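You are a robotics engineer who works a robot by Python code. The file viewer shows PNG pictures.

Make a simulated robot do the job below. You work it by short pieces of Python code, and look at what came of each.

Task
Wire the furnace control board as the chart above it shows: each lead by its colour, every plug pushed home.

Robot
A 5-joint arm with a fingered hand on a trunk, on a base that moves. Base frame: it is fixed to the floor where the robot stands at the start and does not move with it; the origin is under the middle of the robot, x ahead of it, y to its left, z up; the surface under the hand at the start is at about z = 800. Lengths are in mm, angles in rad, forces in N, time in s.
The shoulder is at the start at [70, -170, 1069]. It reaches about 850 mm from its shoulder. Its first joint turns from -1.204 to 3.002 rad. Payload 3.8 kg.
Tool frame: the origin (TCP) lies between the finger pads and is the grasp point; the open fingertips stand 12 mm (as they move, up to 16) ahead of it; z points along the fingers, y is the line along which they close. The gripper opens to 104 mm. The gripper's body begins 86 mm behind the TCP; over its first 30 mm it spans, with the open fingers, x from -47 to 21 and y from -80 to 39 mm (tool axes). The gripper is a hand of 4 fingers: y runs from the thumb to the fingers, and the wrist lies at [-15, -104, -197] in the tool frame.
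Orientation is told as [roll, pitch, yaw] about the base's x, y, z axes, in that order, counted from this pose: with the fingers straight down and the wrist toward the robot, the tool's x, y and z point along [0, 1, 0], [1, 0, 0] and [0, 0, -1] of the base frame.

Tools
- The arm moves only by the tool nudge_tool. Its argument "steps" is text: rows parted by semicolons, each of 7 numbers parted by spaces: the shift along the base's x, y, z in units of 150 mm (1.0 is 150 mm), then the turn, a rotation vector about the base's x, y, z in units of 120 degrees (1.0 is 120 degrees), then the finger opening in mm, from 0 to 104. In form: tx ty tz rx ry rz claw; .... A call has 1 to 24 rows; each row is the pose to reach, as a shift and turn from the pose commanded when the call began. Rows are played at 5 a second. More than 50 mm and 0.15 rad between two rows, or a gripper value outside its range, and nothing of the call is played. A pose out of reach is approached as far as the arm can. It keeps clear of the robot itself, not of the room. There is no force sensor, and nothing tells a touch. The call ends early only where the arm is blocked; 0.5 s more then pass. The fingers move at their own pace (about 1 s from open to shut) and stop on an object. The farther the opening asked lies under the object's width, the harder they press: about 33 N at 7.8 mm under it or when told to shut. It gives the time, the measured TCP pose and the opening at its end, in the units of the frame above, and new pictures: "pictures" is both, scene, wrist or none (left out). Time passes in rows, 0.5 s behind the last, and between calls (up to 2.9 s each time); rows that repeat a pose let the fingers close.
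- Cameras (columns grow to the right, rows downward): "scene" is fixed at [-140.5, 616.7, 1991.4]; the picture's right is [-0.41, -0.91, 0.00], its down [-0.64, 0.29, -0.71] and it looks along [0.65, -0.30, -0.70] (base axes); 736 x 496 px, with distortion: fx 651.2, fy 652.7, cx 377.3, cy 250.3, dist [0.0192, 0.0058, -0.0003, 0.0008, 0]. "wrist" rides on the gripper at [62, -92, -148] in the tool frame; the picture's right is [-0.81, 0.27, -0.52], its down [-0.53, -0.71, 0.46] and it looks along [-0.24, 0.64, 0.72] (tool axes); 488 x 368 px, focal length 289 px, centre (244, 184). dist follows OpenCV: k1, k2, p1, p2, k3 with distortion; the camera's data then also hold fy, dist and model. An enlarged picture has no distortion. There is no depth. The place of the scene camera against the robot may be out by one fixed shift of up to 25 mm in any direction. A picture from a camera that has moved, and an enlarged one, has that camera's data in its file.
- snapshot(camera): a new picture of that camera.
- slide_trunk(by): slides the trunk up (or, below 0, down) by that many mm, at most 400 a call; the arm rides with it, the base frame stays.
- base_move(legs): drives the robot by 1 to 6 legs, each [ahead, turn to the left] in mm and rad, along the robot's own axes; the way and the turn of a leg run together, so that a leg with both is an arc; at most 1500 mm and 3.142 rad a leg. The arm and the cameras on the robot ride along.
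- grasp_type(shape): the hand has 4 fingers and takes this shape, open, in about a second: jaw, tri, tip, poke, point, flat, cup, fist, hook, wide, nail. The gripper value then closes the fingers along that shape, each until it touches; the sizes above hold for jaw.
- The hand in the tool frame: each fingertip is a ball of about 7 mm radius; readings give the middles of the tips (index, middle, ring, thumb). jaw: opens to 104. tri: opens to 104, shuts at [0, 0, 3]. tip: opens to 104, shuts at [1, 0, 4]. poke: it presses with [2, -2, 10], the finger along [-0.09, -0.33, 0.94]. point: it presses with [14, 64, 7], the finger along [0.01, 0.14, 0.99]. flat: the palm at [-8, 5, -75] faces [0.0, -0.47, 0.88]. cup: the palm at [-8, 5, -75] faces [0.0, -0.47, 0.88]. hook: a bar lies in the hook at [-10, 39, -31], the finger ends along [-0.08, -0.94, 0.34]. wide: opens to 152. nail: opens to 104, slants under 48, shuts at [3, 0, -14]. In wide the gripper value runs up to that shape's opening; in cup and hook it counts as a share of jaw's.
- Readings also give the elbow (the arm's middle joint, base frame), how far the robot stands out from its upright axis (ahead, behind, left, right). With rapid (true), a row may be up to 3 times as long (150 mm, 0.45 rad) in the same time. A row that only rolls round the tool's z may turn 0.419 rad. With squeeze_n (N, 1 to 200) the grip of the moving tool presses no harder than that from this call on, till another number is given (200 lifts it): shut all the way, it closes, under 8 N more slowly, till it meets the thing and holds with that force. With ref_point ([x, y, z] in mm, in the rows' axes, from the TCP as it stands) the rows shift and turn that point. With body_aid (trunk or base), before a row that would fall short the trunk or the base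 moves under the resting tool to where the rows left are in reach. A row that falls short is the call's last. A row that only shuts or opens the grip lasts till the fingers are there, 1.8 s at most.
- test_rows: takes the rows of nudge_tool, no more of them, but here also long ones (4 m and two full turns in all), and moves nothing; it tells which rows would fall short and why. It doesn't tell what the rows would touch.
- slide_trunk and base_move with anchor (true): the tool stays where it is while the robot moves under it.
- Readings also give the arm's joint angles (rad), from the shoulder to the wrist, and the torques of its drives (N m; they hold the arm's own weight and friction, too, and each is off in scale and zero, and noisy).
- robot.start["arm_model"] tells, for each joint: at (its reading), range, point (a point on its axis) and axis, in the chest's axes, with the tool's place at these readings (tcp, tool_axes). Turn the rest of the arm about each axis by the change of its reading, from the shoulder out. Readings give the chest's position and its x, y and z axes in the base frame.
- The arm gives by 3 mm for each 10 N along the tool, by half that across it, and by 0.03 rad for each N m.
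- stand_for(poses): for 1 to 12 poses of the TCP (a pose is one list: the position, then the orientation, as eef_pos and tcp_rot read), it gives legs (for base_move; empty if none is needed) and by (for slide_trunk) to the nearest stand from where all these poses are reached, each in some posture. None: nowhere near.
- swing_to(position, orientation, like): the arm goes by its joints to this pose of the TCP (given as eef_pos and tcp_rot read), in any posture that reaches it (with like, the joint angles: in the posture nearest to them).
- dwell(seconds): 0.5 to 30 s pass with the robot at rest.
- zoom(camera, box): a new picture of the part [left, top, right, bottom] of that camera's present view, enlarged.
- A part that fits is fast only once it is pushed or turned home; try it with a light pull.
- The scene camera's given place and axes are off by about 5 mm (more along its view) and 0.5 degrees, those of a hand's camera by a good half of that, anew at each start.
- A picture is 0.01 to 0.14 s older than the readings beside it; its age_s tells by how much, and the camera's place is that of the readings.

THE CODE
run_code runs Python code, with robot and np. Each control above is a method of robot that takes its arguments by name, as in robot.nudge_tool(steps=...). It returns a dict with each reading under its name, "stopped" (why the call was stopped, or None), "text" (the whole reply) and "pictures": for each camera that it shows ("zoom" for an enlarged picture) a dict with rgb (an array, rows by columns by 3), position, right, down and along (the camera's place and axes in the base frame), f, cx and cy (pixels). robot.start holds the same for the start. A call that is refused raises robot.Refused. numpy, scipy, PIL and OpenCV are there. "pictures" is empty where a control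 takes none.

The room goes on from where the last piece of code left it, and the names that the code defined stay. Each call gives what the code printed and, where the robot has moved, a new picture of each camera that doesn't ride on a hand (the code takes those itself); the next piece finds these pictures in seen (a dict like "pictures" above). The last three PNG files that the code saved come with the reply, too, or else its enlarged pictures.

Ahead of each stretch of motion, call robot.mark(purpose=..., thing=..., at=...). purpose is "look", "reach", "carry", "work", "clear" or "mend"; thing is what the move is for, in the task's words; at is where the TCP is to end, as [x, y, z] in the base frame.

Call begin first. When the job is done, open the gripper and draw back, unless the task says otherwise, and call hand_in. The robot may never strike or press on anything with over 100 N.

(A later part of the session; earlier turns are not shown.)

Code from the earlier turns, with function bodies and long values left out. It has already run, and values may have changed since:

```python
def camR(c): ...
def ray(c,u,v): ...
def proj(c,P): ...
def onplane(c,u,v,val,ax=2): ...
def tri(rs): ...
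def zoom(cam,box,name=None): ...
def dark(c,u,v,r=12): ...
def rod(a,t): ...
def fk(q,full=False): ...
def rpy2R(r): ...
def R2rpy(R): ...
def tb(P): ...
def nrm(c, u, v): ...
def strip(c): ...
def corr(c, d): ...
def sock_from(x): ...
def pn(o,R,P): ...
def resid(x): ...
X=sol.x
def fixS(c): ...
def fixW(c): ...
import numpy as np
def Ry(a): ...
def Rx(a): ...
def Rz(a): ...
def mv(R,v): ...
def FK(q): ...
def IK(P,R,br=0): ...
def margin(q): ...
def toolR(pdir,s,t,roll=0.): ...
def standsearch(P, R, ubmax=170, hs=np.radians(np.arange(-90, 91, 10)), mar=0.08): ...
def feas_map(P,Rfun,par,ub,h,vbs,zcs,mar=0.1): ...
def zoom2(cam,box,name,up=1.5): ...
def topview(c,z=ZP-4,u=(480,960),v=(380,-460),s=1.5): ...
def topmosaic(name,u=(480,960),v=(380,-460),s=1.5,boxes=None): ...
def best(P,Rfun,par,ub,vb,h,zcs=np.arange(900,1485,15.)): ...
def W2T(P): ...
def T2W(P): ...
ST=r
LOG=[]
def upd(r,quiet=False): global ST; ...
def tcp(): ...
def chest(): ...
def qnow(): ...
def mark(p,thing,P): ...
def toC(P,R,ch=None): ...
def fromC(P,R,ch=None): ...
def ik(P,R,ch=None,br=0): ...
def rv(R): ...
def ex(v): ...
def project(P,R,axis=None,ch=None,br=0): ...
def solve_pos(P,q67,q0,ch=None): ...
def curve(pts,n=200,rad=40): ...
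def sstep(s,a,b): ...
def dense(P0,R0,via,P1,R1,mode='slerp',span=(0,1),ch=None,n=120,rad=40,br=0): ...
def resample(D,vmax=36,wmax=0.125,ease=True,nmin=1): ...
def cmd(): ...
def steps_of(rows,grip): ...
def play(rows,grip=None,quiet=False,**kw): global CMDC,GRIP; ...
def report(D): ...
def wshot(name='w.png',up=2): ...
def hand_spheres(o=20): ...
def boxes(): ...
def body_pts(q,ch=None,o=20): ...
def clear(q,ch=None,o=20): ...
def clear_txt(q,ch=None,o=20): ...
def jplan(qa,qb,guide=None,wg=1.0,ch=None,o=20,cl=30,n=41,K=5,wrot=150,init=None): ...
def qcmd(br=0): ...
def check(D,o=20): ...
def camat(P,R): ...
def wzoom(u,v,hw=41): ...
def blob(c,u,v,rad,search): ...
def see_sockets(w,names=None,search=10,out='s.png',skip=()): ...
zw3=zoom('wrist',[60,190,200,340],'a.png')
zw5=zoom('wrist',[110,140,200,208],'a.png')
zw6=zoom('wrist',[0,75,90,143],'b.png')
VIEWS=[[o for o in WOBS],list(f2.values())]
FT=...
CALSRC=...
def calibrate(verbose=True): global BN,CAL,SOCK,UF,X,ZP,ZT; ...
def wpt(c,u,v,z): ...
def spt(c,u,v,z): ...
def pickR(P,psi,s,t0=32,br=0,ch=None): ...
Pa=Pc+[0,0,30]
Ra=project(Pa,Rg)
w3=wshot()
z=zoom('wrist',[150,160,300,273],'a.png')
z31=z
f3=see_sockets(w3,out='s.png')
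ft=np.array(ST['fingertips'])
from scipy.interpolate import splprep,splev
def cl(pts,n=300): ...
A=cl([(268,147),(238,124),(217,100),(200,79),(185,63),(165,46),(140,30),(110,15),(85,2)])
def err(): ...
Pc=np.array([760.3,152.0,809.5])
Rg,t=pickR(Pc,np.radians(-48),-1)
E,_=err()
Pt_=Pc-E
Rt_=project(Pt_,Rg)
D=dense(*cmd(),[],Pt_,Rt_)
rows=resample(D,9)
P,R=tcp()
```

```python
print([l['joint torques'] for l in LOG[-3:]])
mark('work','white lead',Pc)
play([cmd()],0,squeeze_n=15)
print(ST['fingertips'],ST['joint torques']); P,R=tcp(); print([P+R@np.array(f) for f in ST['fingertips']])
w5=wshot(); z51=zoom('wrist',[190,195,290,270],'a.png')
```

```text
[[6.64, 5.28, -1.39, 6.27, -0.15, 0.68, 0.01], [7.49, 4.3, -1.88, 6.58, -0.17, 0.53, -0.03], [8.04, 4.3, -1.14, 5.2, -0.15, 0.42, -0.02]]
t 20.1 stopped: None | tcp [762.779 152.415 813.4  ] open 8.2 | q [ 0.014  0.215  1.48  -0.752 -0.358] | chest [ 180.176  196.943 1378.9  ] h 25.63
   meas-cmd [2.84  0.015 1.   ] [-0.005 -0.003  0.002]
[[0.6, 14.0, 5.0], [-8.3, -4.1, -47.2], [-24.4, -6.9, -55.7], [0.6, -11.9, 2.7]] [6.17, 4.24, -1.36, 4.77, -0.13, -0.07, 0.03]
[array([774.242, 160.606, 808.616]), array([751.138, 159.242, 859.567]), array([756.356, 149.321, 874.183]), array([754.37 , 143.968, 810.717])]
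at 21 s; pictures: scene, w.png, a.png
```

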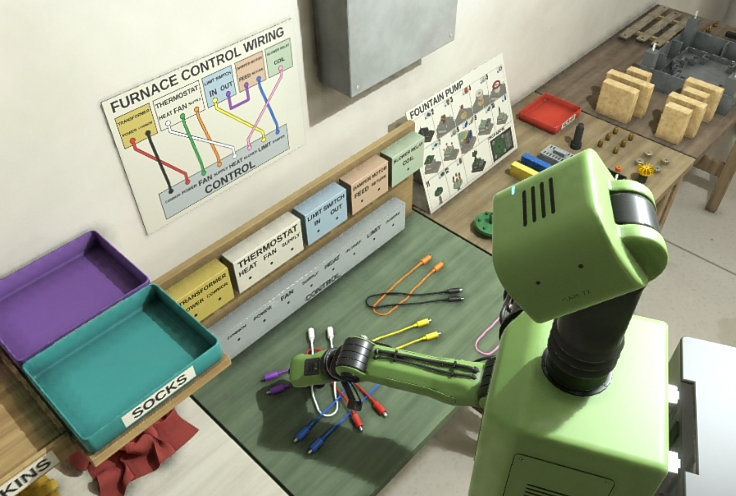

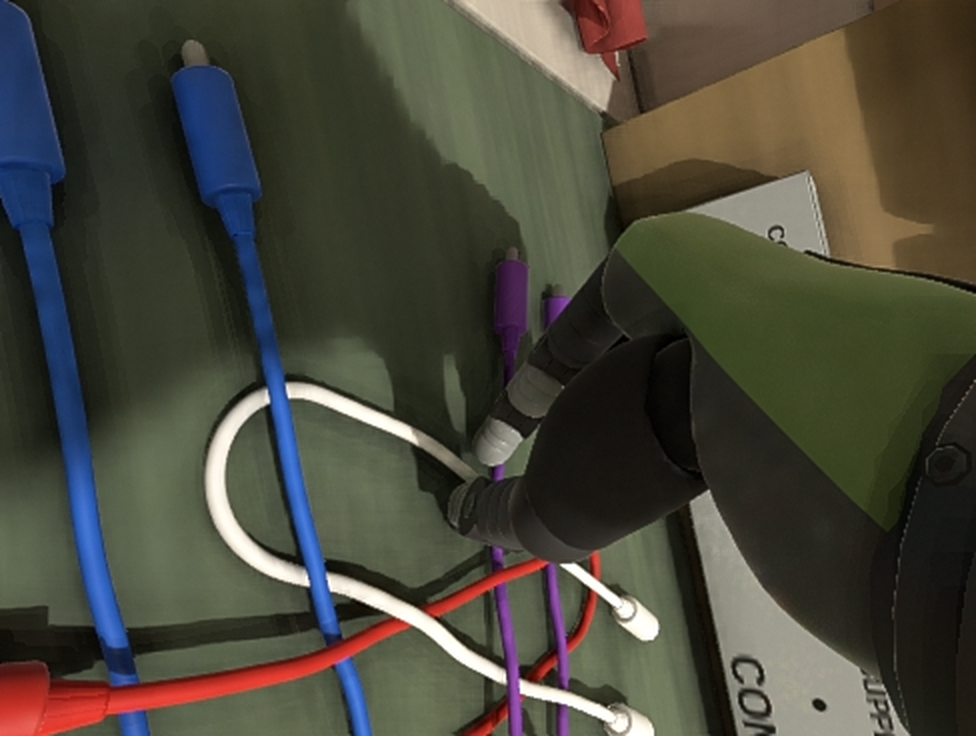

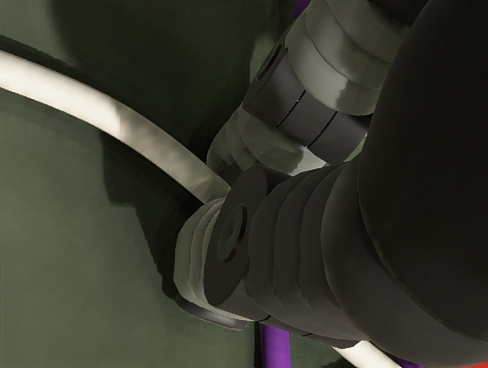

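```python
w5=wshot(); z51=zoom('wrist',[190,195,290,270],'a.png')
zoom('scene',[265,335,388,418],'b.png');
```

```text
at 22 s; pictures: w.png, a.png, b.png
```

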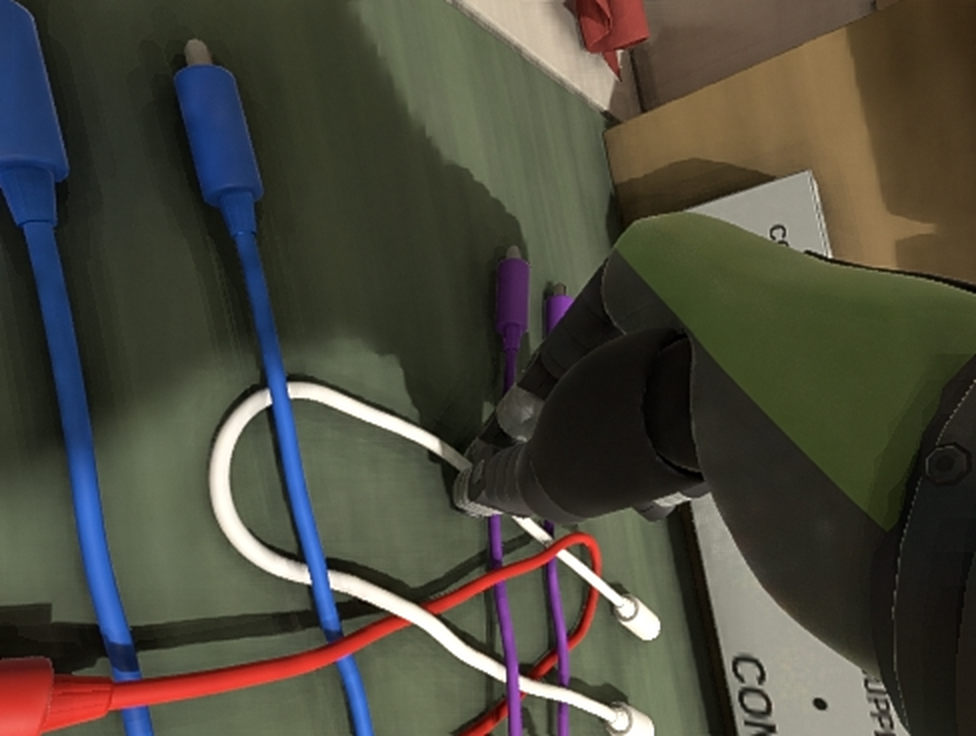

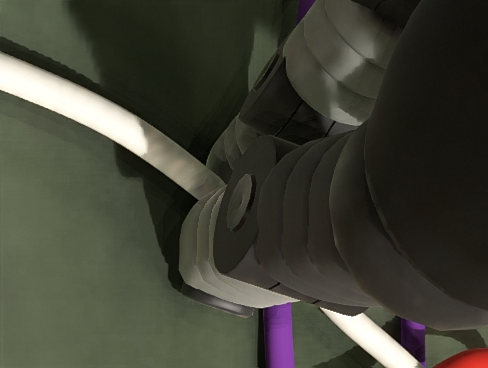

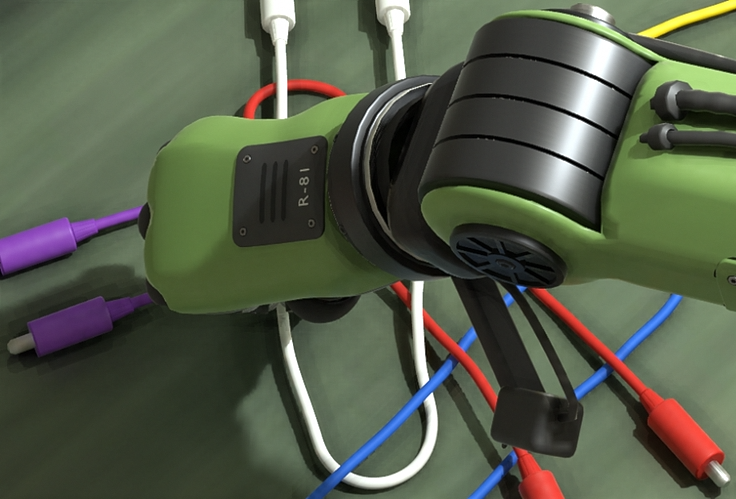

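```python
P0,R0c=cmd()
P1=P0+[-24,48,16]; R1=project(P1,R0c)
mark('work','white lead',P0+[-40,125,25])
D=dense(P0,R0c,[P0+[-4,5,9]],P1,R1,rad=6); check(D,5); rows=resample(D,13)
play(rows,0)
print(ST['fingertips'])
w6=wshot(); zoom('scene',[255,315,378,398],'b.png');
```

```text
bad 0 min margin [1.147 0.523 0.928 1.169 2.592] max jump 0.002
clear {'table': (3, 0)}
path [(759, 152, 812), (756, 157, 819), (752, 165, 822), (748, 174, 824), (744, 182, 825), (740, 191, 826), (735, 200, 828)]
t 23.1 stopped: None | tcp [737.763 199.686 828.4  ] open 0.1 | q [-0.002  0.124  1.583 -0.843 -0.408] | chest [ 180.807  196.899 1378.9  ] h 25.62
   meas-cmd [ 1.824 -0.715  0.   ] [-0.003  0.006 -0.003]
[[1.5, 7.1, 5.4], [-8.5, -2.2, -59.2], [-25.3, -3.2, -65.6], [1.2, -6.1, 4.8]]
at 23 s; pictures: scene, w.png, b.png
```

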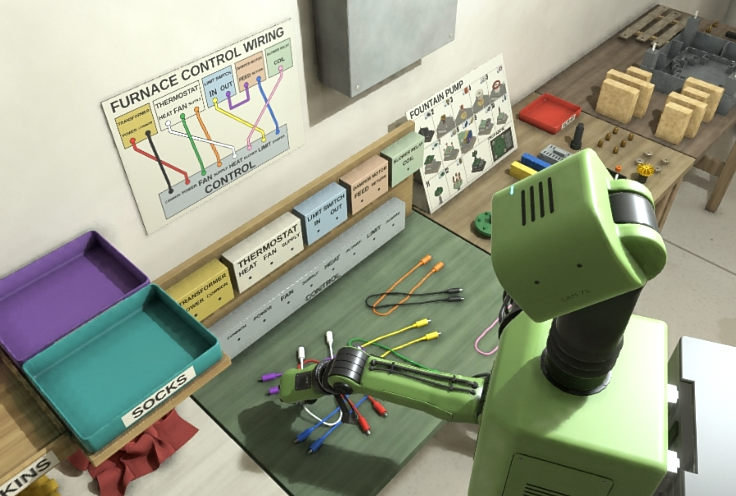

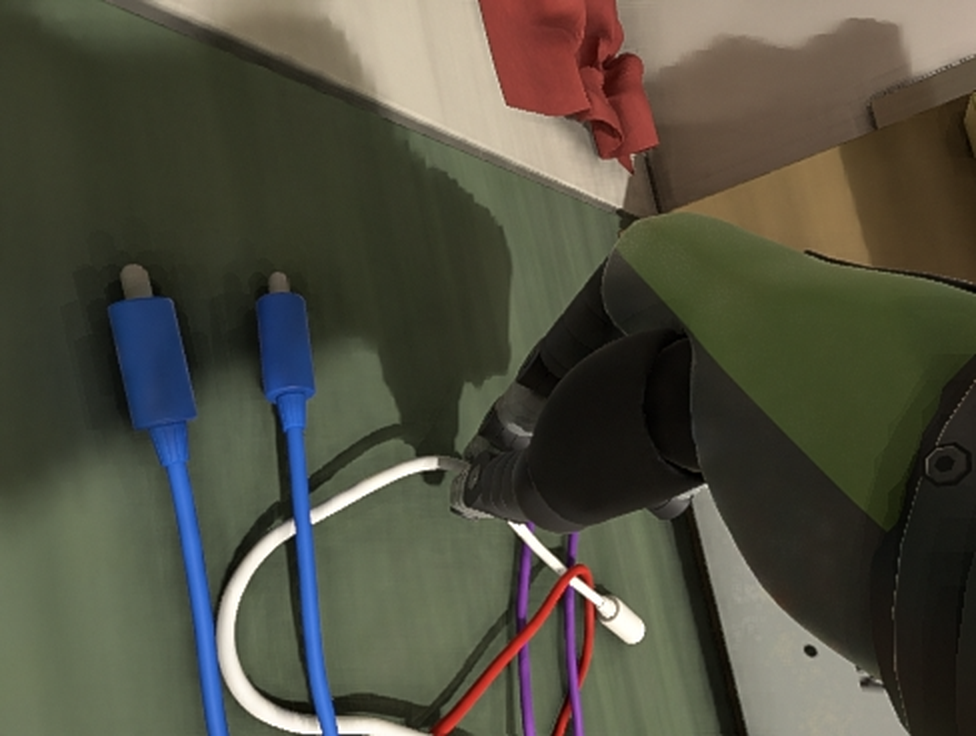

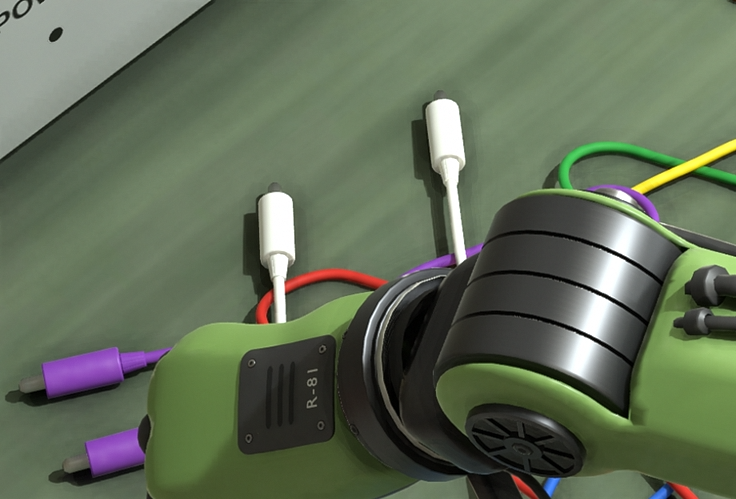

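```python
P0,R0c=cmd()
P1=P0+[-26,66,4]; R1=project(P1,R0c)
D=dense(P0,R0c,[],P1,R1); check(D,5); rows=resample(D,16)
play(rows,0)
w7=wshot(); zoom('scene',[240,320,400,450],'b.png'); zoom('wrist',[230,250,350,340],'a.png');
```

```text
bad 0 min margin [1.146 0.389 0.91  1.153 2.505] max jump 0.001
clear {'table': (18, 1)}
path [(735, 200, 828), (731, 210, 829), (727, 222, 829), (723, 233, 830), (718, 244, 831), (714, 255, 831), (709, 266, 832)]
t 24.6 stopped: None | tcp [710.594 265.274 831.   ] open 0.1 | q [-0.002 -0.01   1.604 -0.852 -0.494] | chest [ 180.545  196.79  1378.9  ] h 25.62
   meas-cmd [ 0.655 -1.126 -1.4  ] [ 0.    -0.    -0.002]
at 25 s; pictures: scene, w.png, b.png, a.png
```

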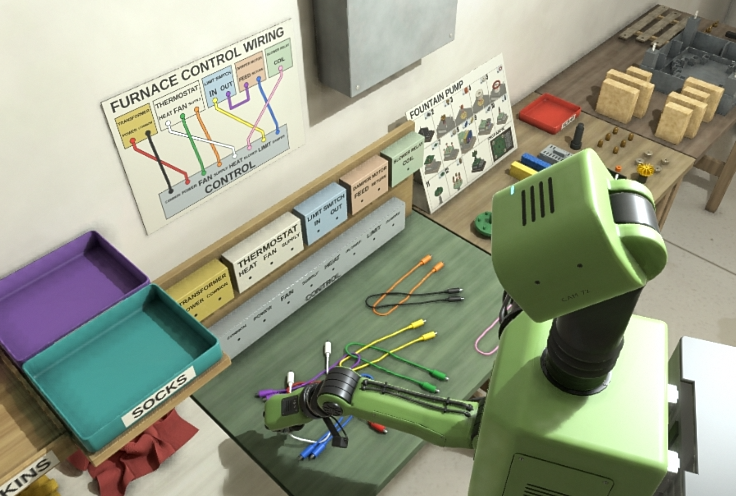

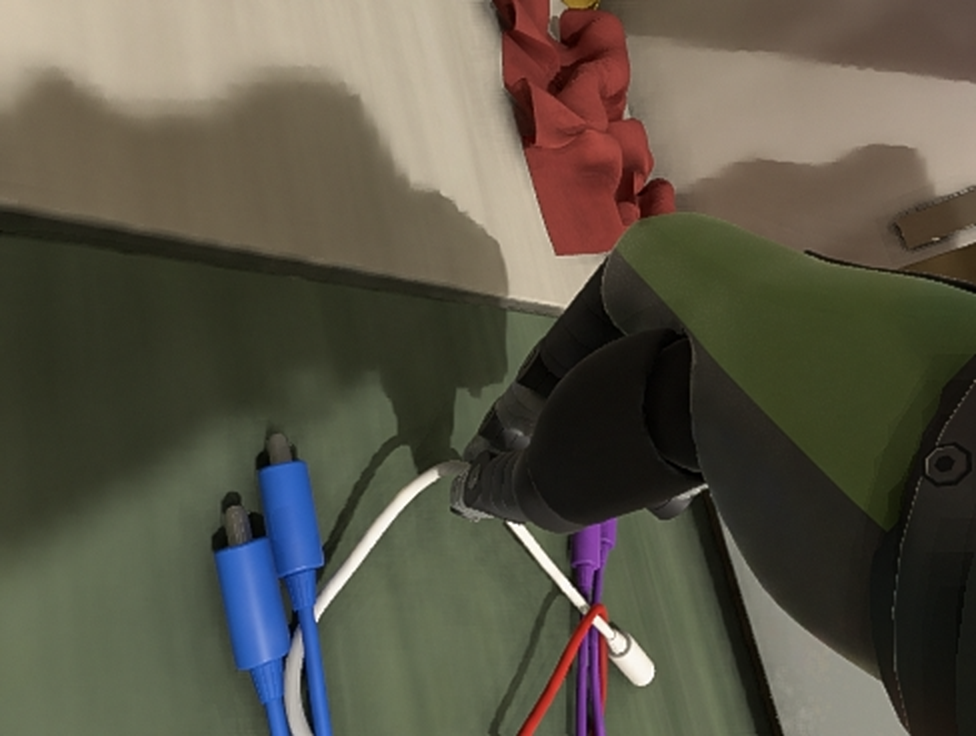

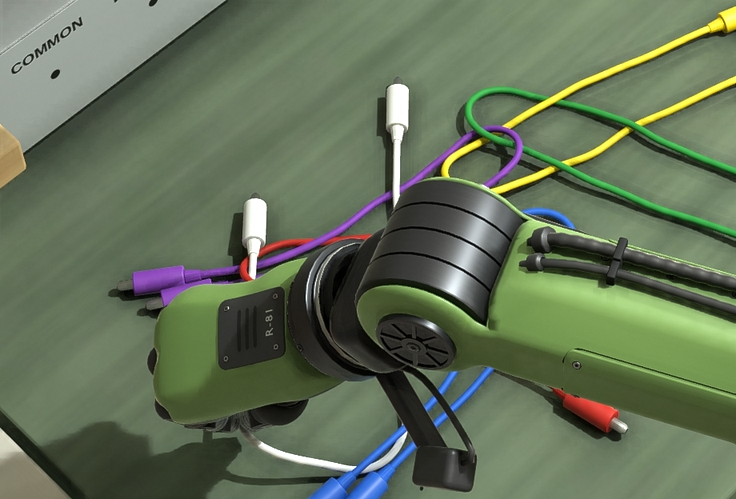

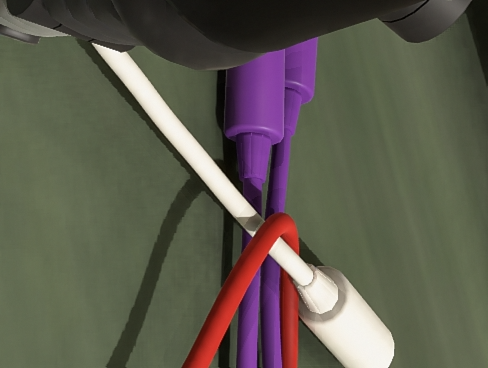

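```python
P0,R0c=cmd()
P1=np.array([760,205,925.]); R1,t=pickR(P1,np.radians(-62),-1,15); print(t)
mark('work','white lead',P1)
D=dense(P0,R0c,[P0+[10,-8,45]],P1,R1); check(D,5); rows=resample(D,20)
play(rows,0)
w8=wshot(); zoom('scene',[240,320,400,450],'b.png');
```

```text
12.229714651114227
bad 0 min margin [1.155 0.389 0.724 0.739 2.505] max jump 0.004
clear {'table': (22, 1)}
path [(709, 266, 832), (714, 262, 851), (720, 256, 871), (729, 245, 886), (739, 232, 900), (749, 218, 912), (760, 205, 925)]
t 27.3 stopped: None | tcp [757.654 204.328 924.9  ] open 0.1 | q [ 0.124  0.169  1.799 -1.265 -0.077] | chest [ 180.507  196.698 1378.9  ] h 25.62
   meas-cmd [-2.346 -0.672 -0.1  ] [ 0.001 -0.004  0.001]
at 27 s; pictures: scene, w.png, b.png
```

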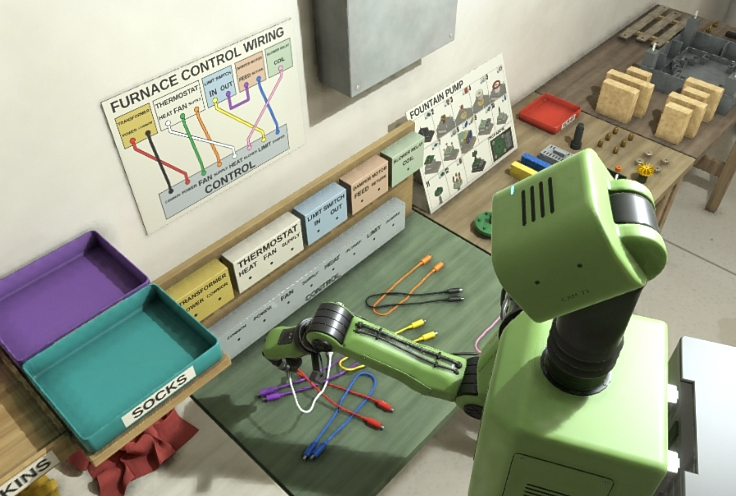

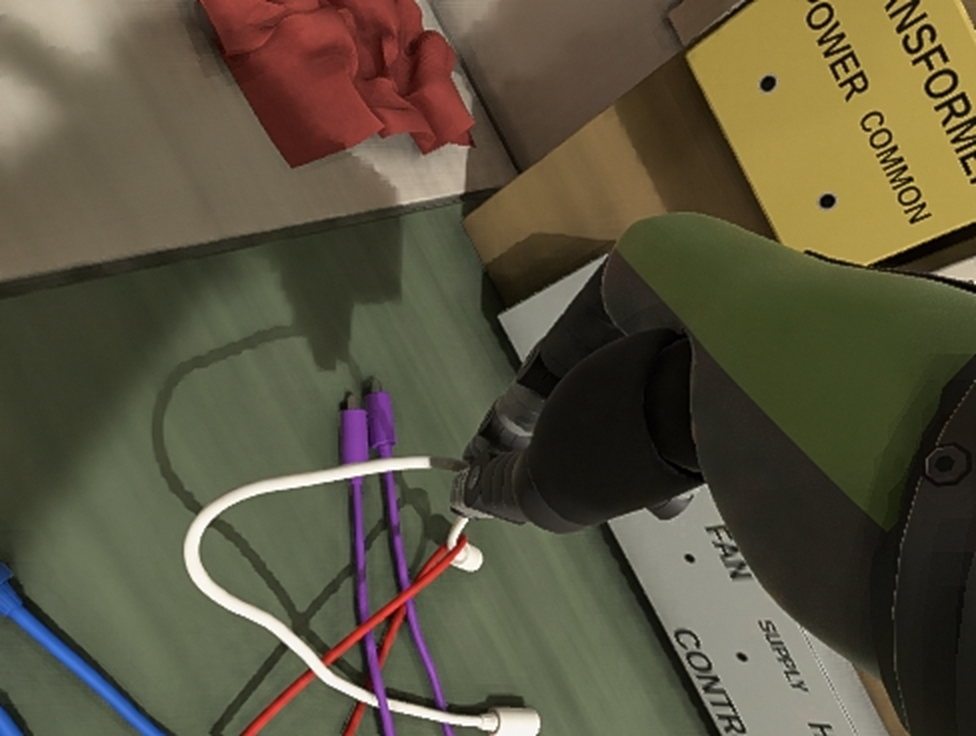

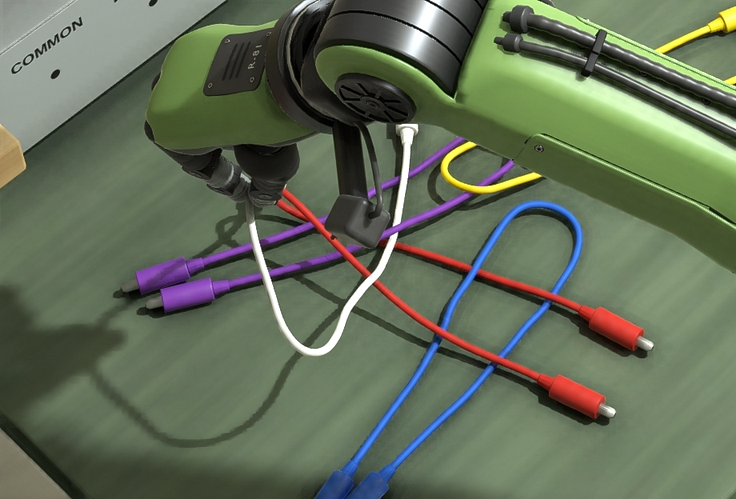

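```python
f8=see_sockets(w8,out=None); VIEWS.append(list(f8.values())); calibrate()
z81=zoom('wrist',[190,245,275,310],'a.png')
zz=zoom('wrist',[100,220,290,368],'b.png')
```

```text
tPOWER off mm [-1.43  0.24] size mm [6.6 8. ] dist 255
tCOMMON off mm [-1.28  0.53] size mm [6.7 7.8] dist 257
cFAN off mm [-1.69  1.48] size mm [5.  7.3] dist 363
cSUPPLY off mm [-1.55  1.77] size mm [4.7 7.7] dist 366
cost 29.2 n 95
scene [ -4.084   0.422 -11.855] [-0.799  9.309  1.152] sd [2.923 2.021 1.358]
wrist [-0.797  0.627 -2.957] [-3.446  6.91   5.679] sd [0.445 0.509 1.018] [1.824 1.145 1.015]
board ang 0.5 u,zt,zb [ 934.337 1015.151  865.293] sd [1.096 0.776 0.886] pitch 72.0 du -0.1 v sd 1.54 ZP 808.4 1.1
at 27 s; pictures: a.png, b.png
```

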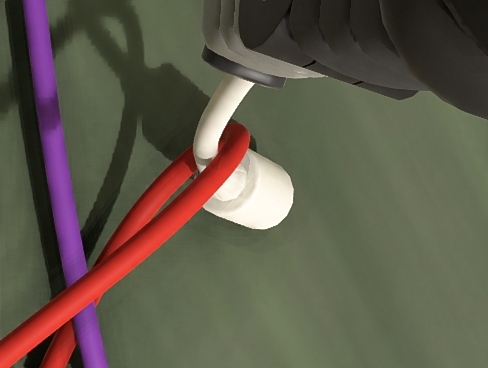

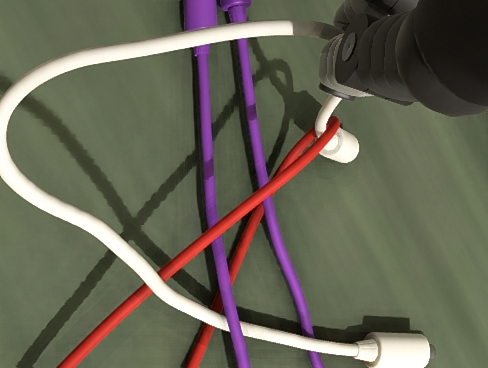

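```python
P0,R0c=cmd()
P1=np.array([790,200,995.]); R1=project(P1,R0c)
mark('work','white lead',P1)
D=dense(P0,R0c,[],P1,R1); check(D,5); rows=resample(D,20)
play(rows,0)
w9=wshot(); zoom('scene',[240,290,400,420],'b.png'); zoom('wrist',[150,230,300,368],'a.png');
```

```text
bad 0 min margin [1.287 0.568 0.665 0.539 2.912] max jump 0.002
clear {'shelf': (75, 12)}
path [(760, 205, 925), (764, 204, 936), (769, 203, 947), (774, 202, 959), (779, 201, 971), (784, 200, 983), (790, 200, 995)]
t 29.1 stopped: None | tcp [789.502 199.687 993.3  ] open 0.1 | q [ 0.274  0.204  1.848 -1.468 -0.093] | chest [ 180.768  196.806 1378.9  ] h 25.62
   meas-cmd [-0.498 -0.313 -1.7  ] [-0.003  0.002  0.002]
at 30 s; pictures: scene, w.png, b.png, a.png
```

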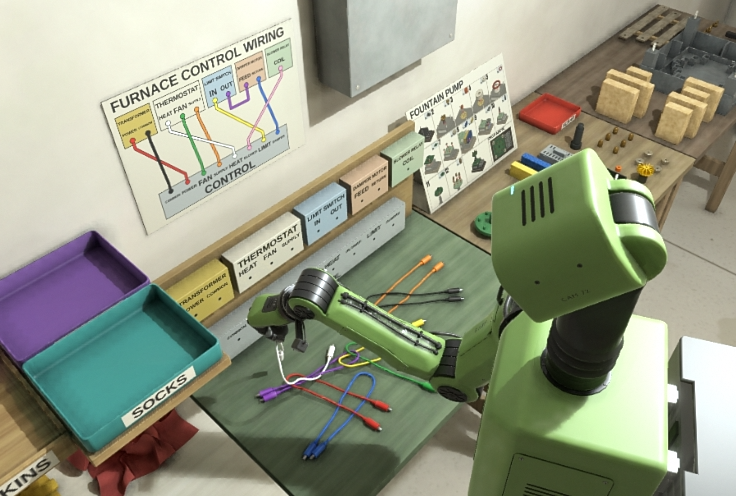

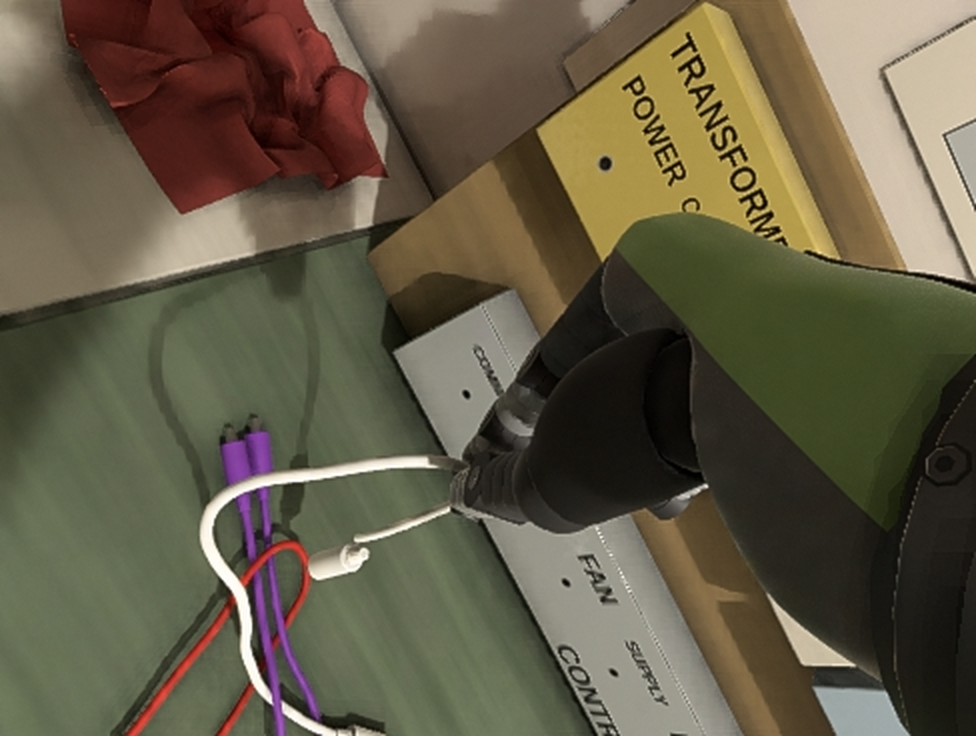

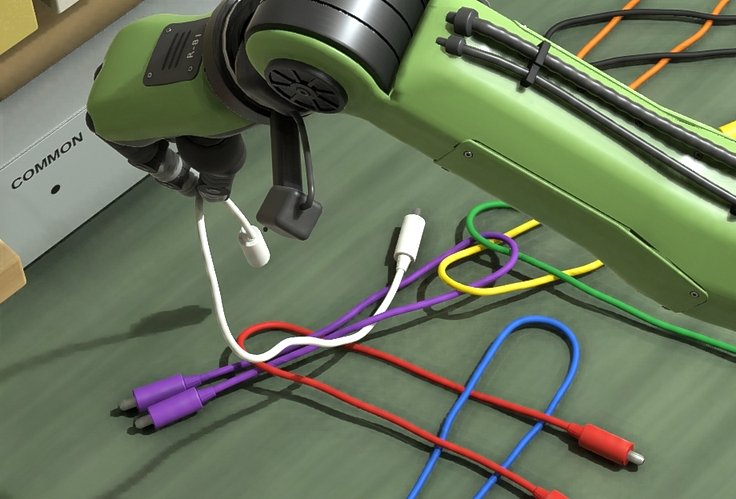

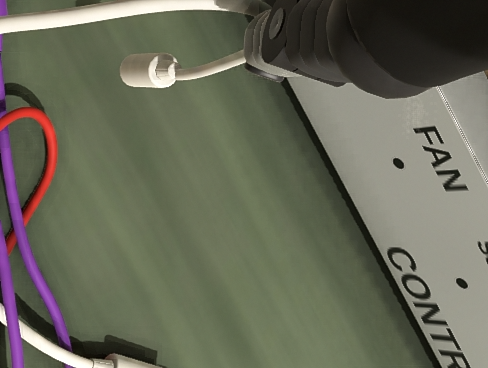

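```python
f9=see_sockets(w9,out=None); VIEWS.append(list(f9.values()))
P0,R0c=cmd()
P1=np.array([810,120,1160.]); q1,e=solve_pos(P1,np.array([-1.6,-0.2]),qcmd()); print(q1,e); R1=fromC(*FK(q1)[:2])[1]; print(R1)
mark('work','white lead',P1)
D=dense(P0,R0c,[],P1,R1); check(D,5); rows=resample(D,24)
play(rows,0)
w10=wshot(); zoom('scene',[240,250,440,420],'b.png');
```

```text
tPOWER off mm [1.57 0.54] size mm [6.2 7. ] dist 273
cCOMMON off mm [1.38 0.55] size mm [4.7 6.7] dist 376
cFAN off mm [1.38 0.7 ] size mm [4.3 6.9] dist 388
cSUPPLY off mm [1.43 0.85] size mm [4.1 7.3] dist 394
[ 0.324  0.47   2.215 -1.6   -0.2  ] 6.779596656560392e-08
[[-0.337  0.821  0.461]
 [ 0.75   0.53  -0.396]
 [-0.57   0.212 -0.794]]
bad 0 min margin [1.427 0.605 0.298 0.407 2.802] max jump 0.004
clear {'shelf': (75, 12)}
path [(789, 200, 995), (793, 187, 1021), (796, 173, 1049), (799, 160, 1076), (803, 146, 1104), (806, 133, 1132), (810, 120, 1160)]
t 36.6 stopped: None | tcp [ 811.168  121.333 1160.   ] open 0.1 | q [ 0.321  0.471  2.215 -1.597 -0.197] | chest [ 180.654  196.529 1378.9  ] h 25.62
   meas-cmd [1.168 1.333 0.   ] [ 0.002 -0.001 -0.002]
at 37 s; pictures: scene, w.png, b.png
```

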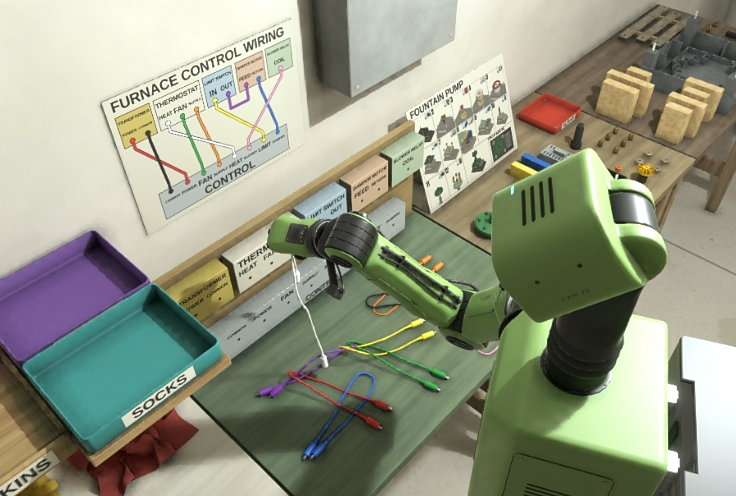

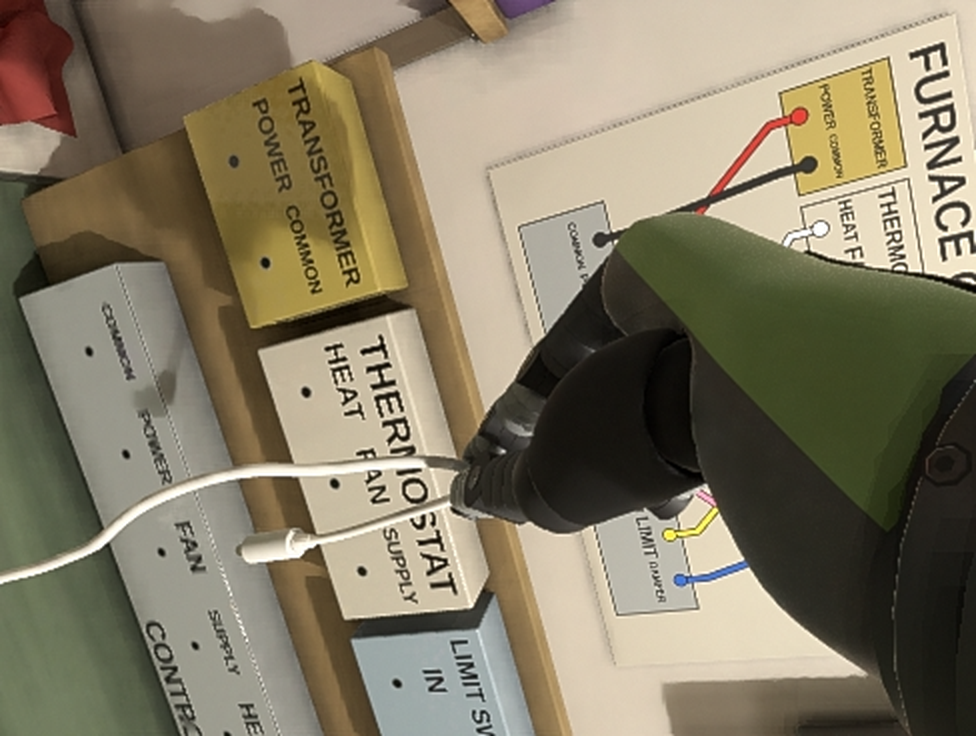

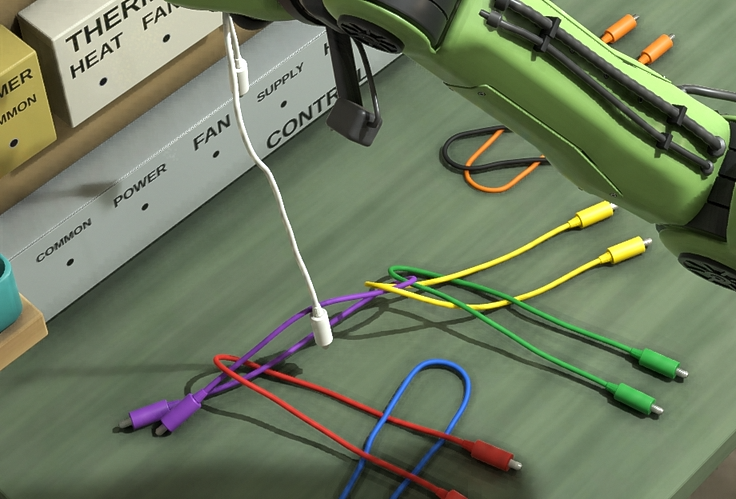

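```python
CALSRC=CALSRC.replace('np.r_[[0.25]*3,[0.001]*3]','np.r_[[0.8]*3,[0.002]*3]').replace('(0.15/289)','(0.08/289)'); exec(CALSRC)
w10=wshot(None)
f10=see_sockets(w10); VIEWS.append(list(f10.values())); calibrate()
_=topmosaic('top.png')
zoom('scene',[240,320,400,428],'b.png');
```

```text
tPOWER off mm [1.42 0.69] size mm [5.4 6.9] dist 321
tCOMMON off mm [1.27 0.2 ] size mm [5.5 6.7] dist 329
hHEAT off mm [ 1.28 -0.25] size mm [5.6 6.7] dist 339
hFAN off mm [ 1.28 -0.44] size mm [5.5 6.7] dist 347
hSUPPLY off mm [ 1.23 -0.61] size mm [5.4 6.7] dist 354
IN off mm [ 1.32 -0.87] size mm [5.1 6.7] dist 365
cCOMMON off mm [1.98 0.17] size mm [4.8 6.8] dist 377
cPOWER off mm [ 1.83 -0.21] size mm [4.8 6.7] dist 386
cFAN off mm [ 1.82 -0.51] size mm [4.7 6.6] dist 396
cSUPPLY off mm [ 1.77 -0.72] size mm [4.6 6.6] dist 406
cost 25.6 n 123
scene [ -5.431  -1.602 -11.963] [ 0.474  8.19  -0.892] sd [2.596 1.671 1.476]
wrist [-0.89   0.578 -1.935] [-1.395  7.15   3.862] sd [0.429 0.506 0.996] [1.851 1.132 1.094]
board ang 0.31 u,zt,zb [ 935.126 1014.685  864.724] sd [1.179 0.812 0.958] pitch 71.98 du -0.15 v sd 1.45 ZP 807.6 1.1
at 37 s; pictures: s.png, top.png, b.png
```

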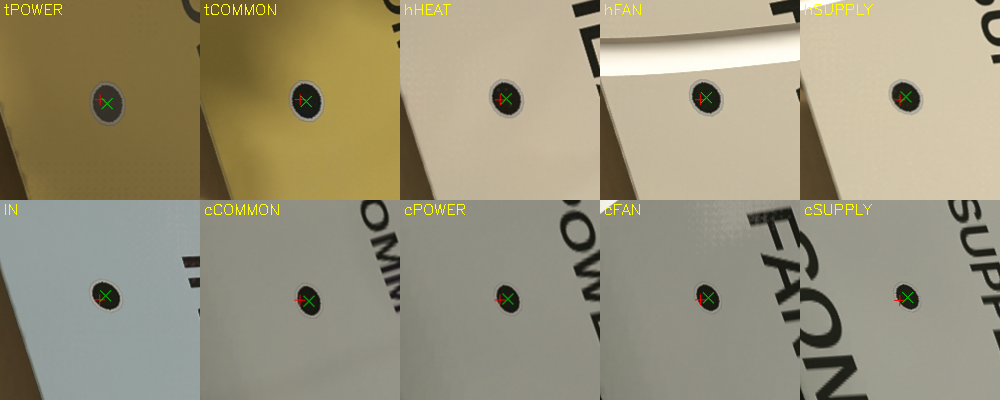

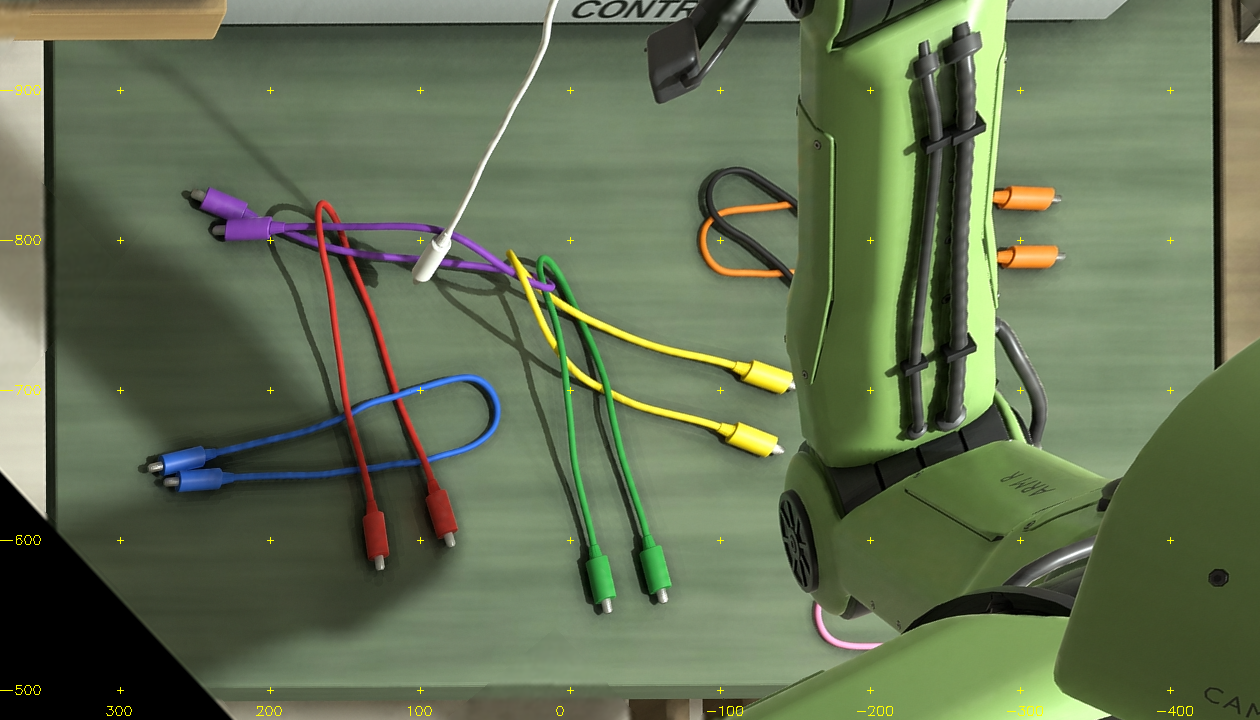

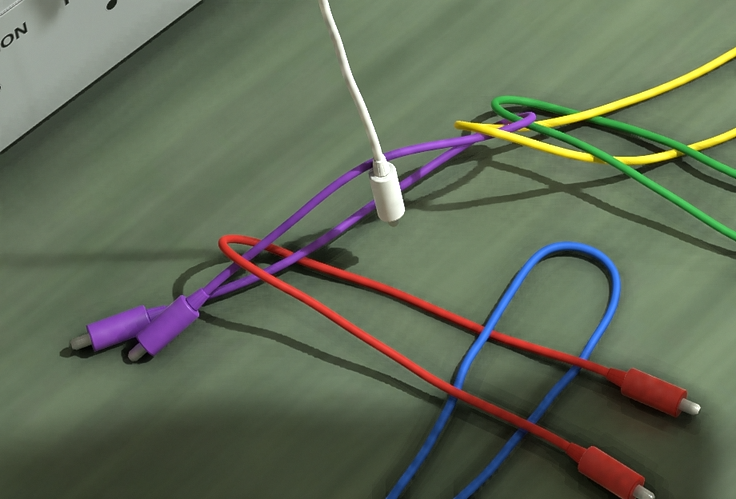

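```python
P0,R0c=cmd()
P1=np.array([775,135,1205.]); q1,e=solve_pos(P1,np.array([-1.85,-0.2]),qcmd()); print(q1,e); R1=fromC(*FK(q1)[:2])[1]
mark('work','white lead',P1)
D=dense(P0,R0c,[],P1,R1,'joint'); check(D,5); rows=resample(D,20)
play(rows,0)
zoom('scene',[240,300,400,408],'b.png');
```

```text
[ 0.436  0.416  2.354 -1.85  -0.2  ] 0.0001336781382654084
bad 0 min margin [1.476 0.817 0.159 0.157 2.801] max jump 0.003
clear {}
path [(810, 120, 1160), (804, 122, 1167), (798, 124, 1174), (792, 127, 1182), (786, 129, 1189), (780, 132, 1197), (775, 135, 1205)]
t 39.0 stopped: None | tcp [ 775.639  134.858 1203.8  ] open 0.1 | q [ 0.431  0.421  2.353 -1.847 -0.195] | chest [ 180.676  196.845 1378.9  ] h 25.62
   meas-cmd [ 0.639 -0.142 -1.2  ] [ 0.     0.    -0.001]
at 39 s; pictures: scene, b.png
```

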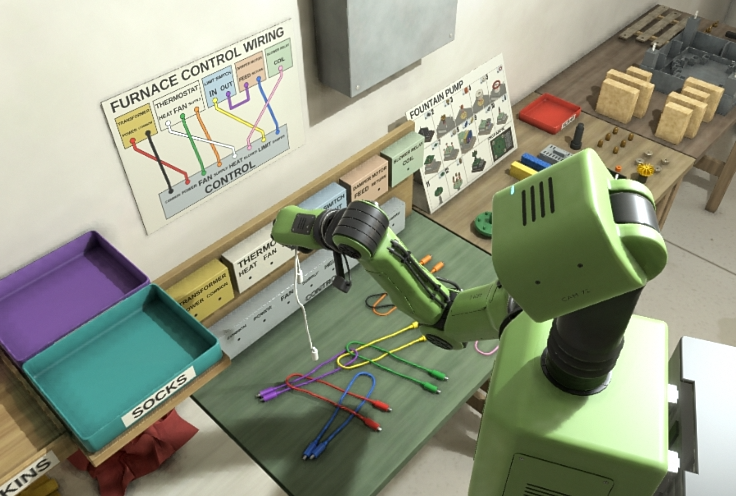

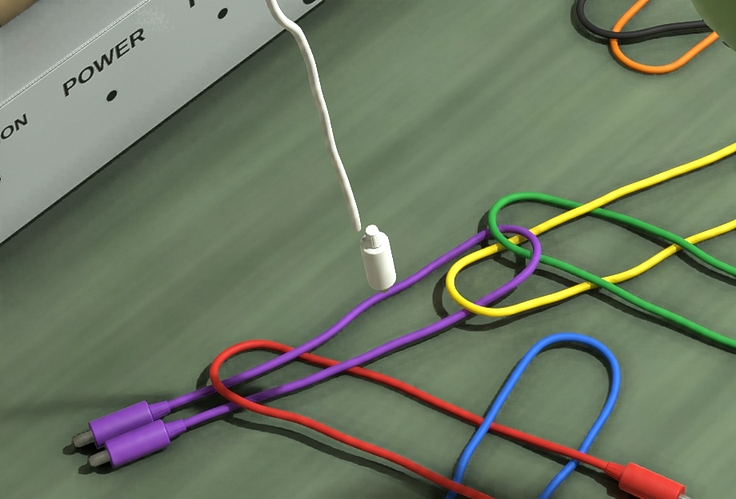

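```python
def yawrange(P,s,ub,vb,h,ts=(26,32,38),zcs=np.arange(900,1485,30.),mar=0.12):
    ps=np.radians(np.arange(-180,180,3.)); ok_=np.zeros(len(ps),bool)
    for t in ts:
        o=feas_map(P,lambda p:toolR(p,s,np.radians(t)),ps,ub,h,[vb],zcs,mar=mar)
        for a in o: ok_[np.argmin(np.abs(ps-a[2]))]=True
    ok_=ok_|(np.roll(ok_,1)&np.roll(ok_,-1))
    d=np.degrees(ps); st=[d[i] for i in range(len(d)) if ok_[i] and not ok_[i-1]]; en=[d[i] for i in range(len(d)) if ok_[i] and not ok_[(i+1)%len(d)]]
    return [(int(a),int(min([e for e in en if e>=a] or [min(en)+360]))) for a in st]
for hd in (5,25,45,65):
    print('h',hd)
    for u in (600,720,850):
        print('  u',u,{v:yawrange(np.array([u,v,808.]),1,180,197,np.radians(hd)) for v in (250,130,0,-130,-280)})
```

```text
h 5
  u 600 {250: [(63, 69), (78, 78)], 130: [(57, 66)], 0: [(45, 54), (99, 150)], -130: [(14, 54), (66, 66), (108, 123), (132, 132), (141, 147), (156, 159), (174, 174)], -280: [(-27, -27), (-14, 3), (12, 45), (54, 57), (69, 78), (105, 147)]}
  u 720 {250: [(66, 81)], 130: [(57, 66)], 0: [(42, 54), (87, 102)], -130: [(24, 39), (66, 72), (81, 119)], -280: [(-14, 21), (48, 48), (57, 57), (66, 105)]}
  u 850 {250: [(66, 81)], 130: [(54, 66)], 0: [(42, 51)], -130: [(24, 36), (45, 45)], -280: [(6, 18), (33, 33)]}
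h 25
  u 600 {250: [(75, 84)], 130: [(69, 75), (105, 105), (135, 135), (144, 159), (168, 189)], 0: [(-87, -87), (66, 87), (96, 99), (111, 123)], -130: [(-93, -87), (-9, -9), (59, 117)], -280: [(-42, -42), (-27, -27), (-14, -14), (-6, -6), (54, 96), (105, 105), (114, 114)]}
  u 720 {250: [(69, 78)], 130: [(57, 75), (114, 156)], 0: [(-180, -180), (-171, -171), (-162, -162), (21, 36), (45, 63), (81, 81), (99, 99), (123, 132), (141, 168)], -130: [(-9, -6), (14, 14), (24, 24), (39, 72), (84, 105), (129, 165)], -280: [(-57, -57), (-12, -6), (9, 14), (24, 51), (59, 99)]}
  u 850 {250: [(63, 72)], 130: [(51, 63), (99, 111)], 0: [(24, 48), (75, 75), (84, 126)], -130: [(-9, 33), (59, 59), (81, 119)], -280: [(-39, 0), (9, 9), (54, 59), (69, 84)]}
h 45
  u 600 {250: [(-180, -177), (-168, -165), (-153, -147), (-75, -75), (90, 105), (132, 135), (162, 171)], 130: [(-81, -75), (-66, -66), (90, 119), (129, 129)], 0: [(-69, -57), (90, 119), (129, 129)], -130: [(-54, -33), (-24, -24), (96, 126)], -280: [(-24, -24)]}
  u 720 {250: [(-153, -153), (63, 84), (102, 102), (129, 135), (144, 198)], 130: [(33, 33), (78, 96), (105, 108), (117, 132), (162, 168)], 0: [(-3, -3), (21, 21), (75, 135), (147, 147)], -130: [(-14, -14), (-3, -3), (6, 6), (81, 117), (126, 126), (135, 135)], -280: [(0, 6)]}
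  u 850 {250: [(48, 72), (96, 96), (105, 105), (114, 153)], 130: [(14, 24), (33, 33), (42, 66), (78, 78), (99, 102), (123, 123), (132, 171)], 0: [(-45, -45), (-27, -27), (-18, -18), (-9, -3), (6, 6), (21, 27), (39, 72), (81, 81), (90, 119), (138, 138), (147, 147), (156, 156)], -130: [(-36, -36), (6, 6), (21, 27), (39, 39), (48, 48), (57, 108)], -280: [(12, 12), (29, 36), (45, 45)]}
h 65
  u 600 {250: [(-51, -51), (-42, -42), (111, 150)], 130: [(-48, -36), (114, 135)], 0: [(-39, -9), (123, 135)], -130: [(-29, -18)], -280: [(-27, -18)]}
  u 720 {250: [(-48, -48), (99, 156)], 130: [(-42, -42), (102, 156)], 0: [(-3, 3), (123, 123), (132, 132), (141, 141)], -130: [(-12, 0)], -280: [(-12, -12), (42, 63)]}
  u 850 {250: [(3, 3), (12, 12), (27, 27), (59, 59), (72, 99), (108, 108), (117, 141), (165, 192)], 130: [(9, 9), (21, 21), (33, 33), (45, 51), (81, 141), (150, 156)], 0: [(18, 18), (27, 33)], -130: [(24, 24), (93, 93)], -280: [(6, 6), (33, 57)]}
at 39 s; pictures: none, as the robot has not moved
```

```python
z=zoom('scene',[240,230,400,380],'b.png'); w11=wshot()
print({k:v for k,v in z.items() if k in('f','cx','cy')}); print(tcp())
```

```text
{'f': 2173.2, 'cx': 559.0, 'cy': 67.6}
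(array([ 775.639,  134.858, 1203.8  ]), array([[-0.329,  0.838,  0.436],
       [ 0.794,  0.495, -0.353],
       [-0.511,  0.23 , -0.828]]))
at 43 s; pictures: b.png, w.png
```

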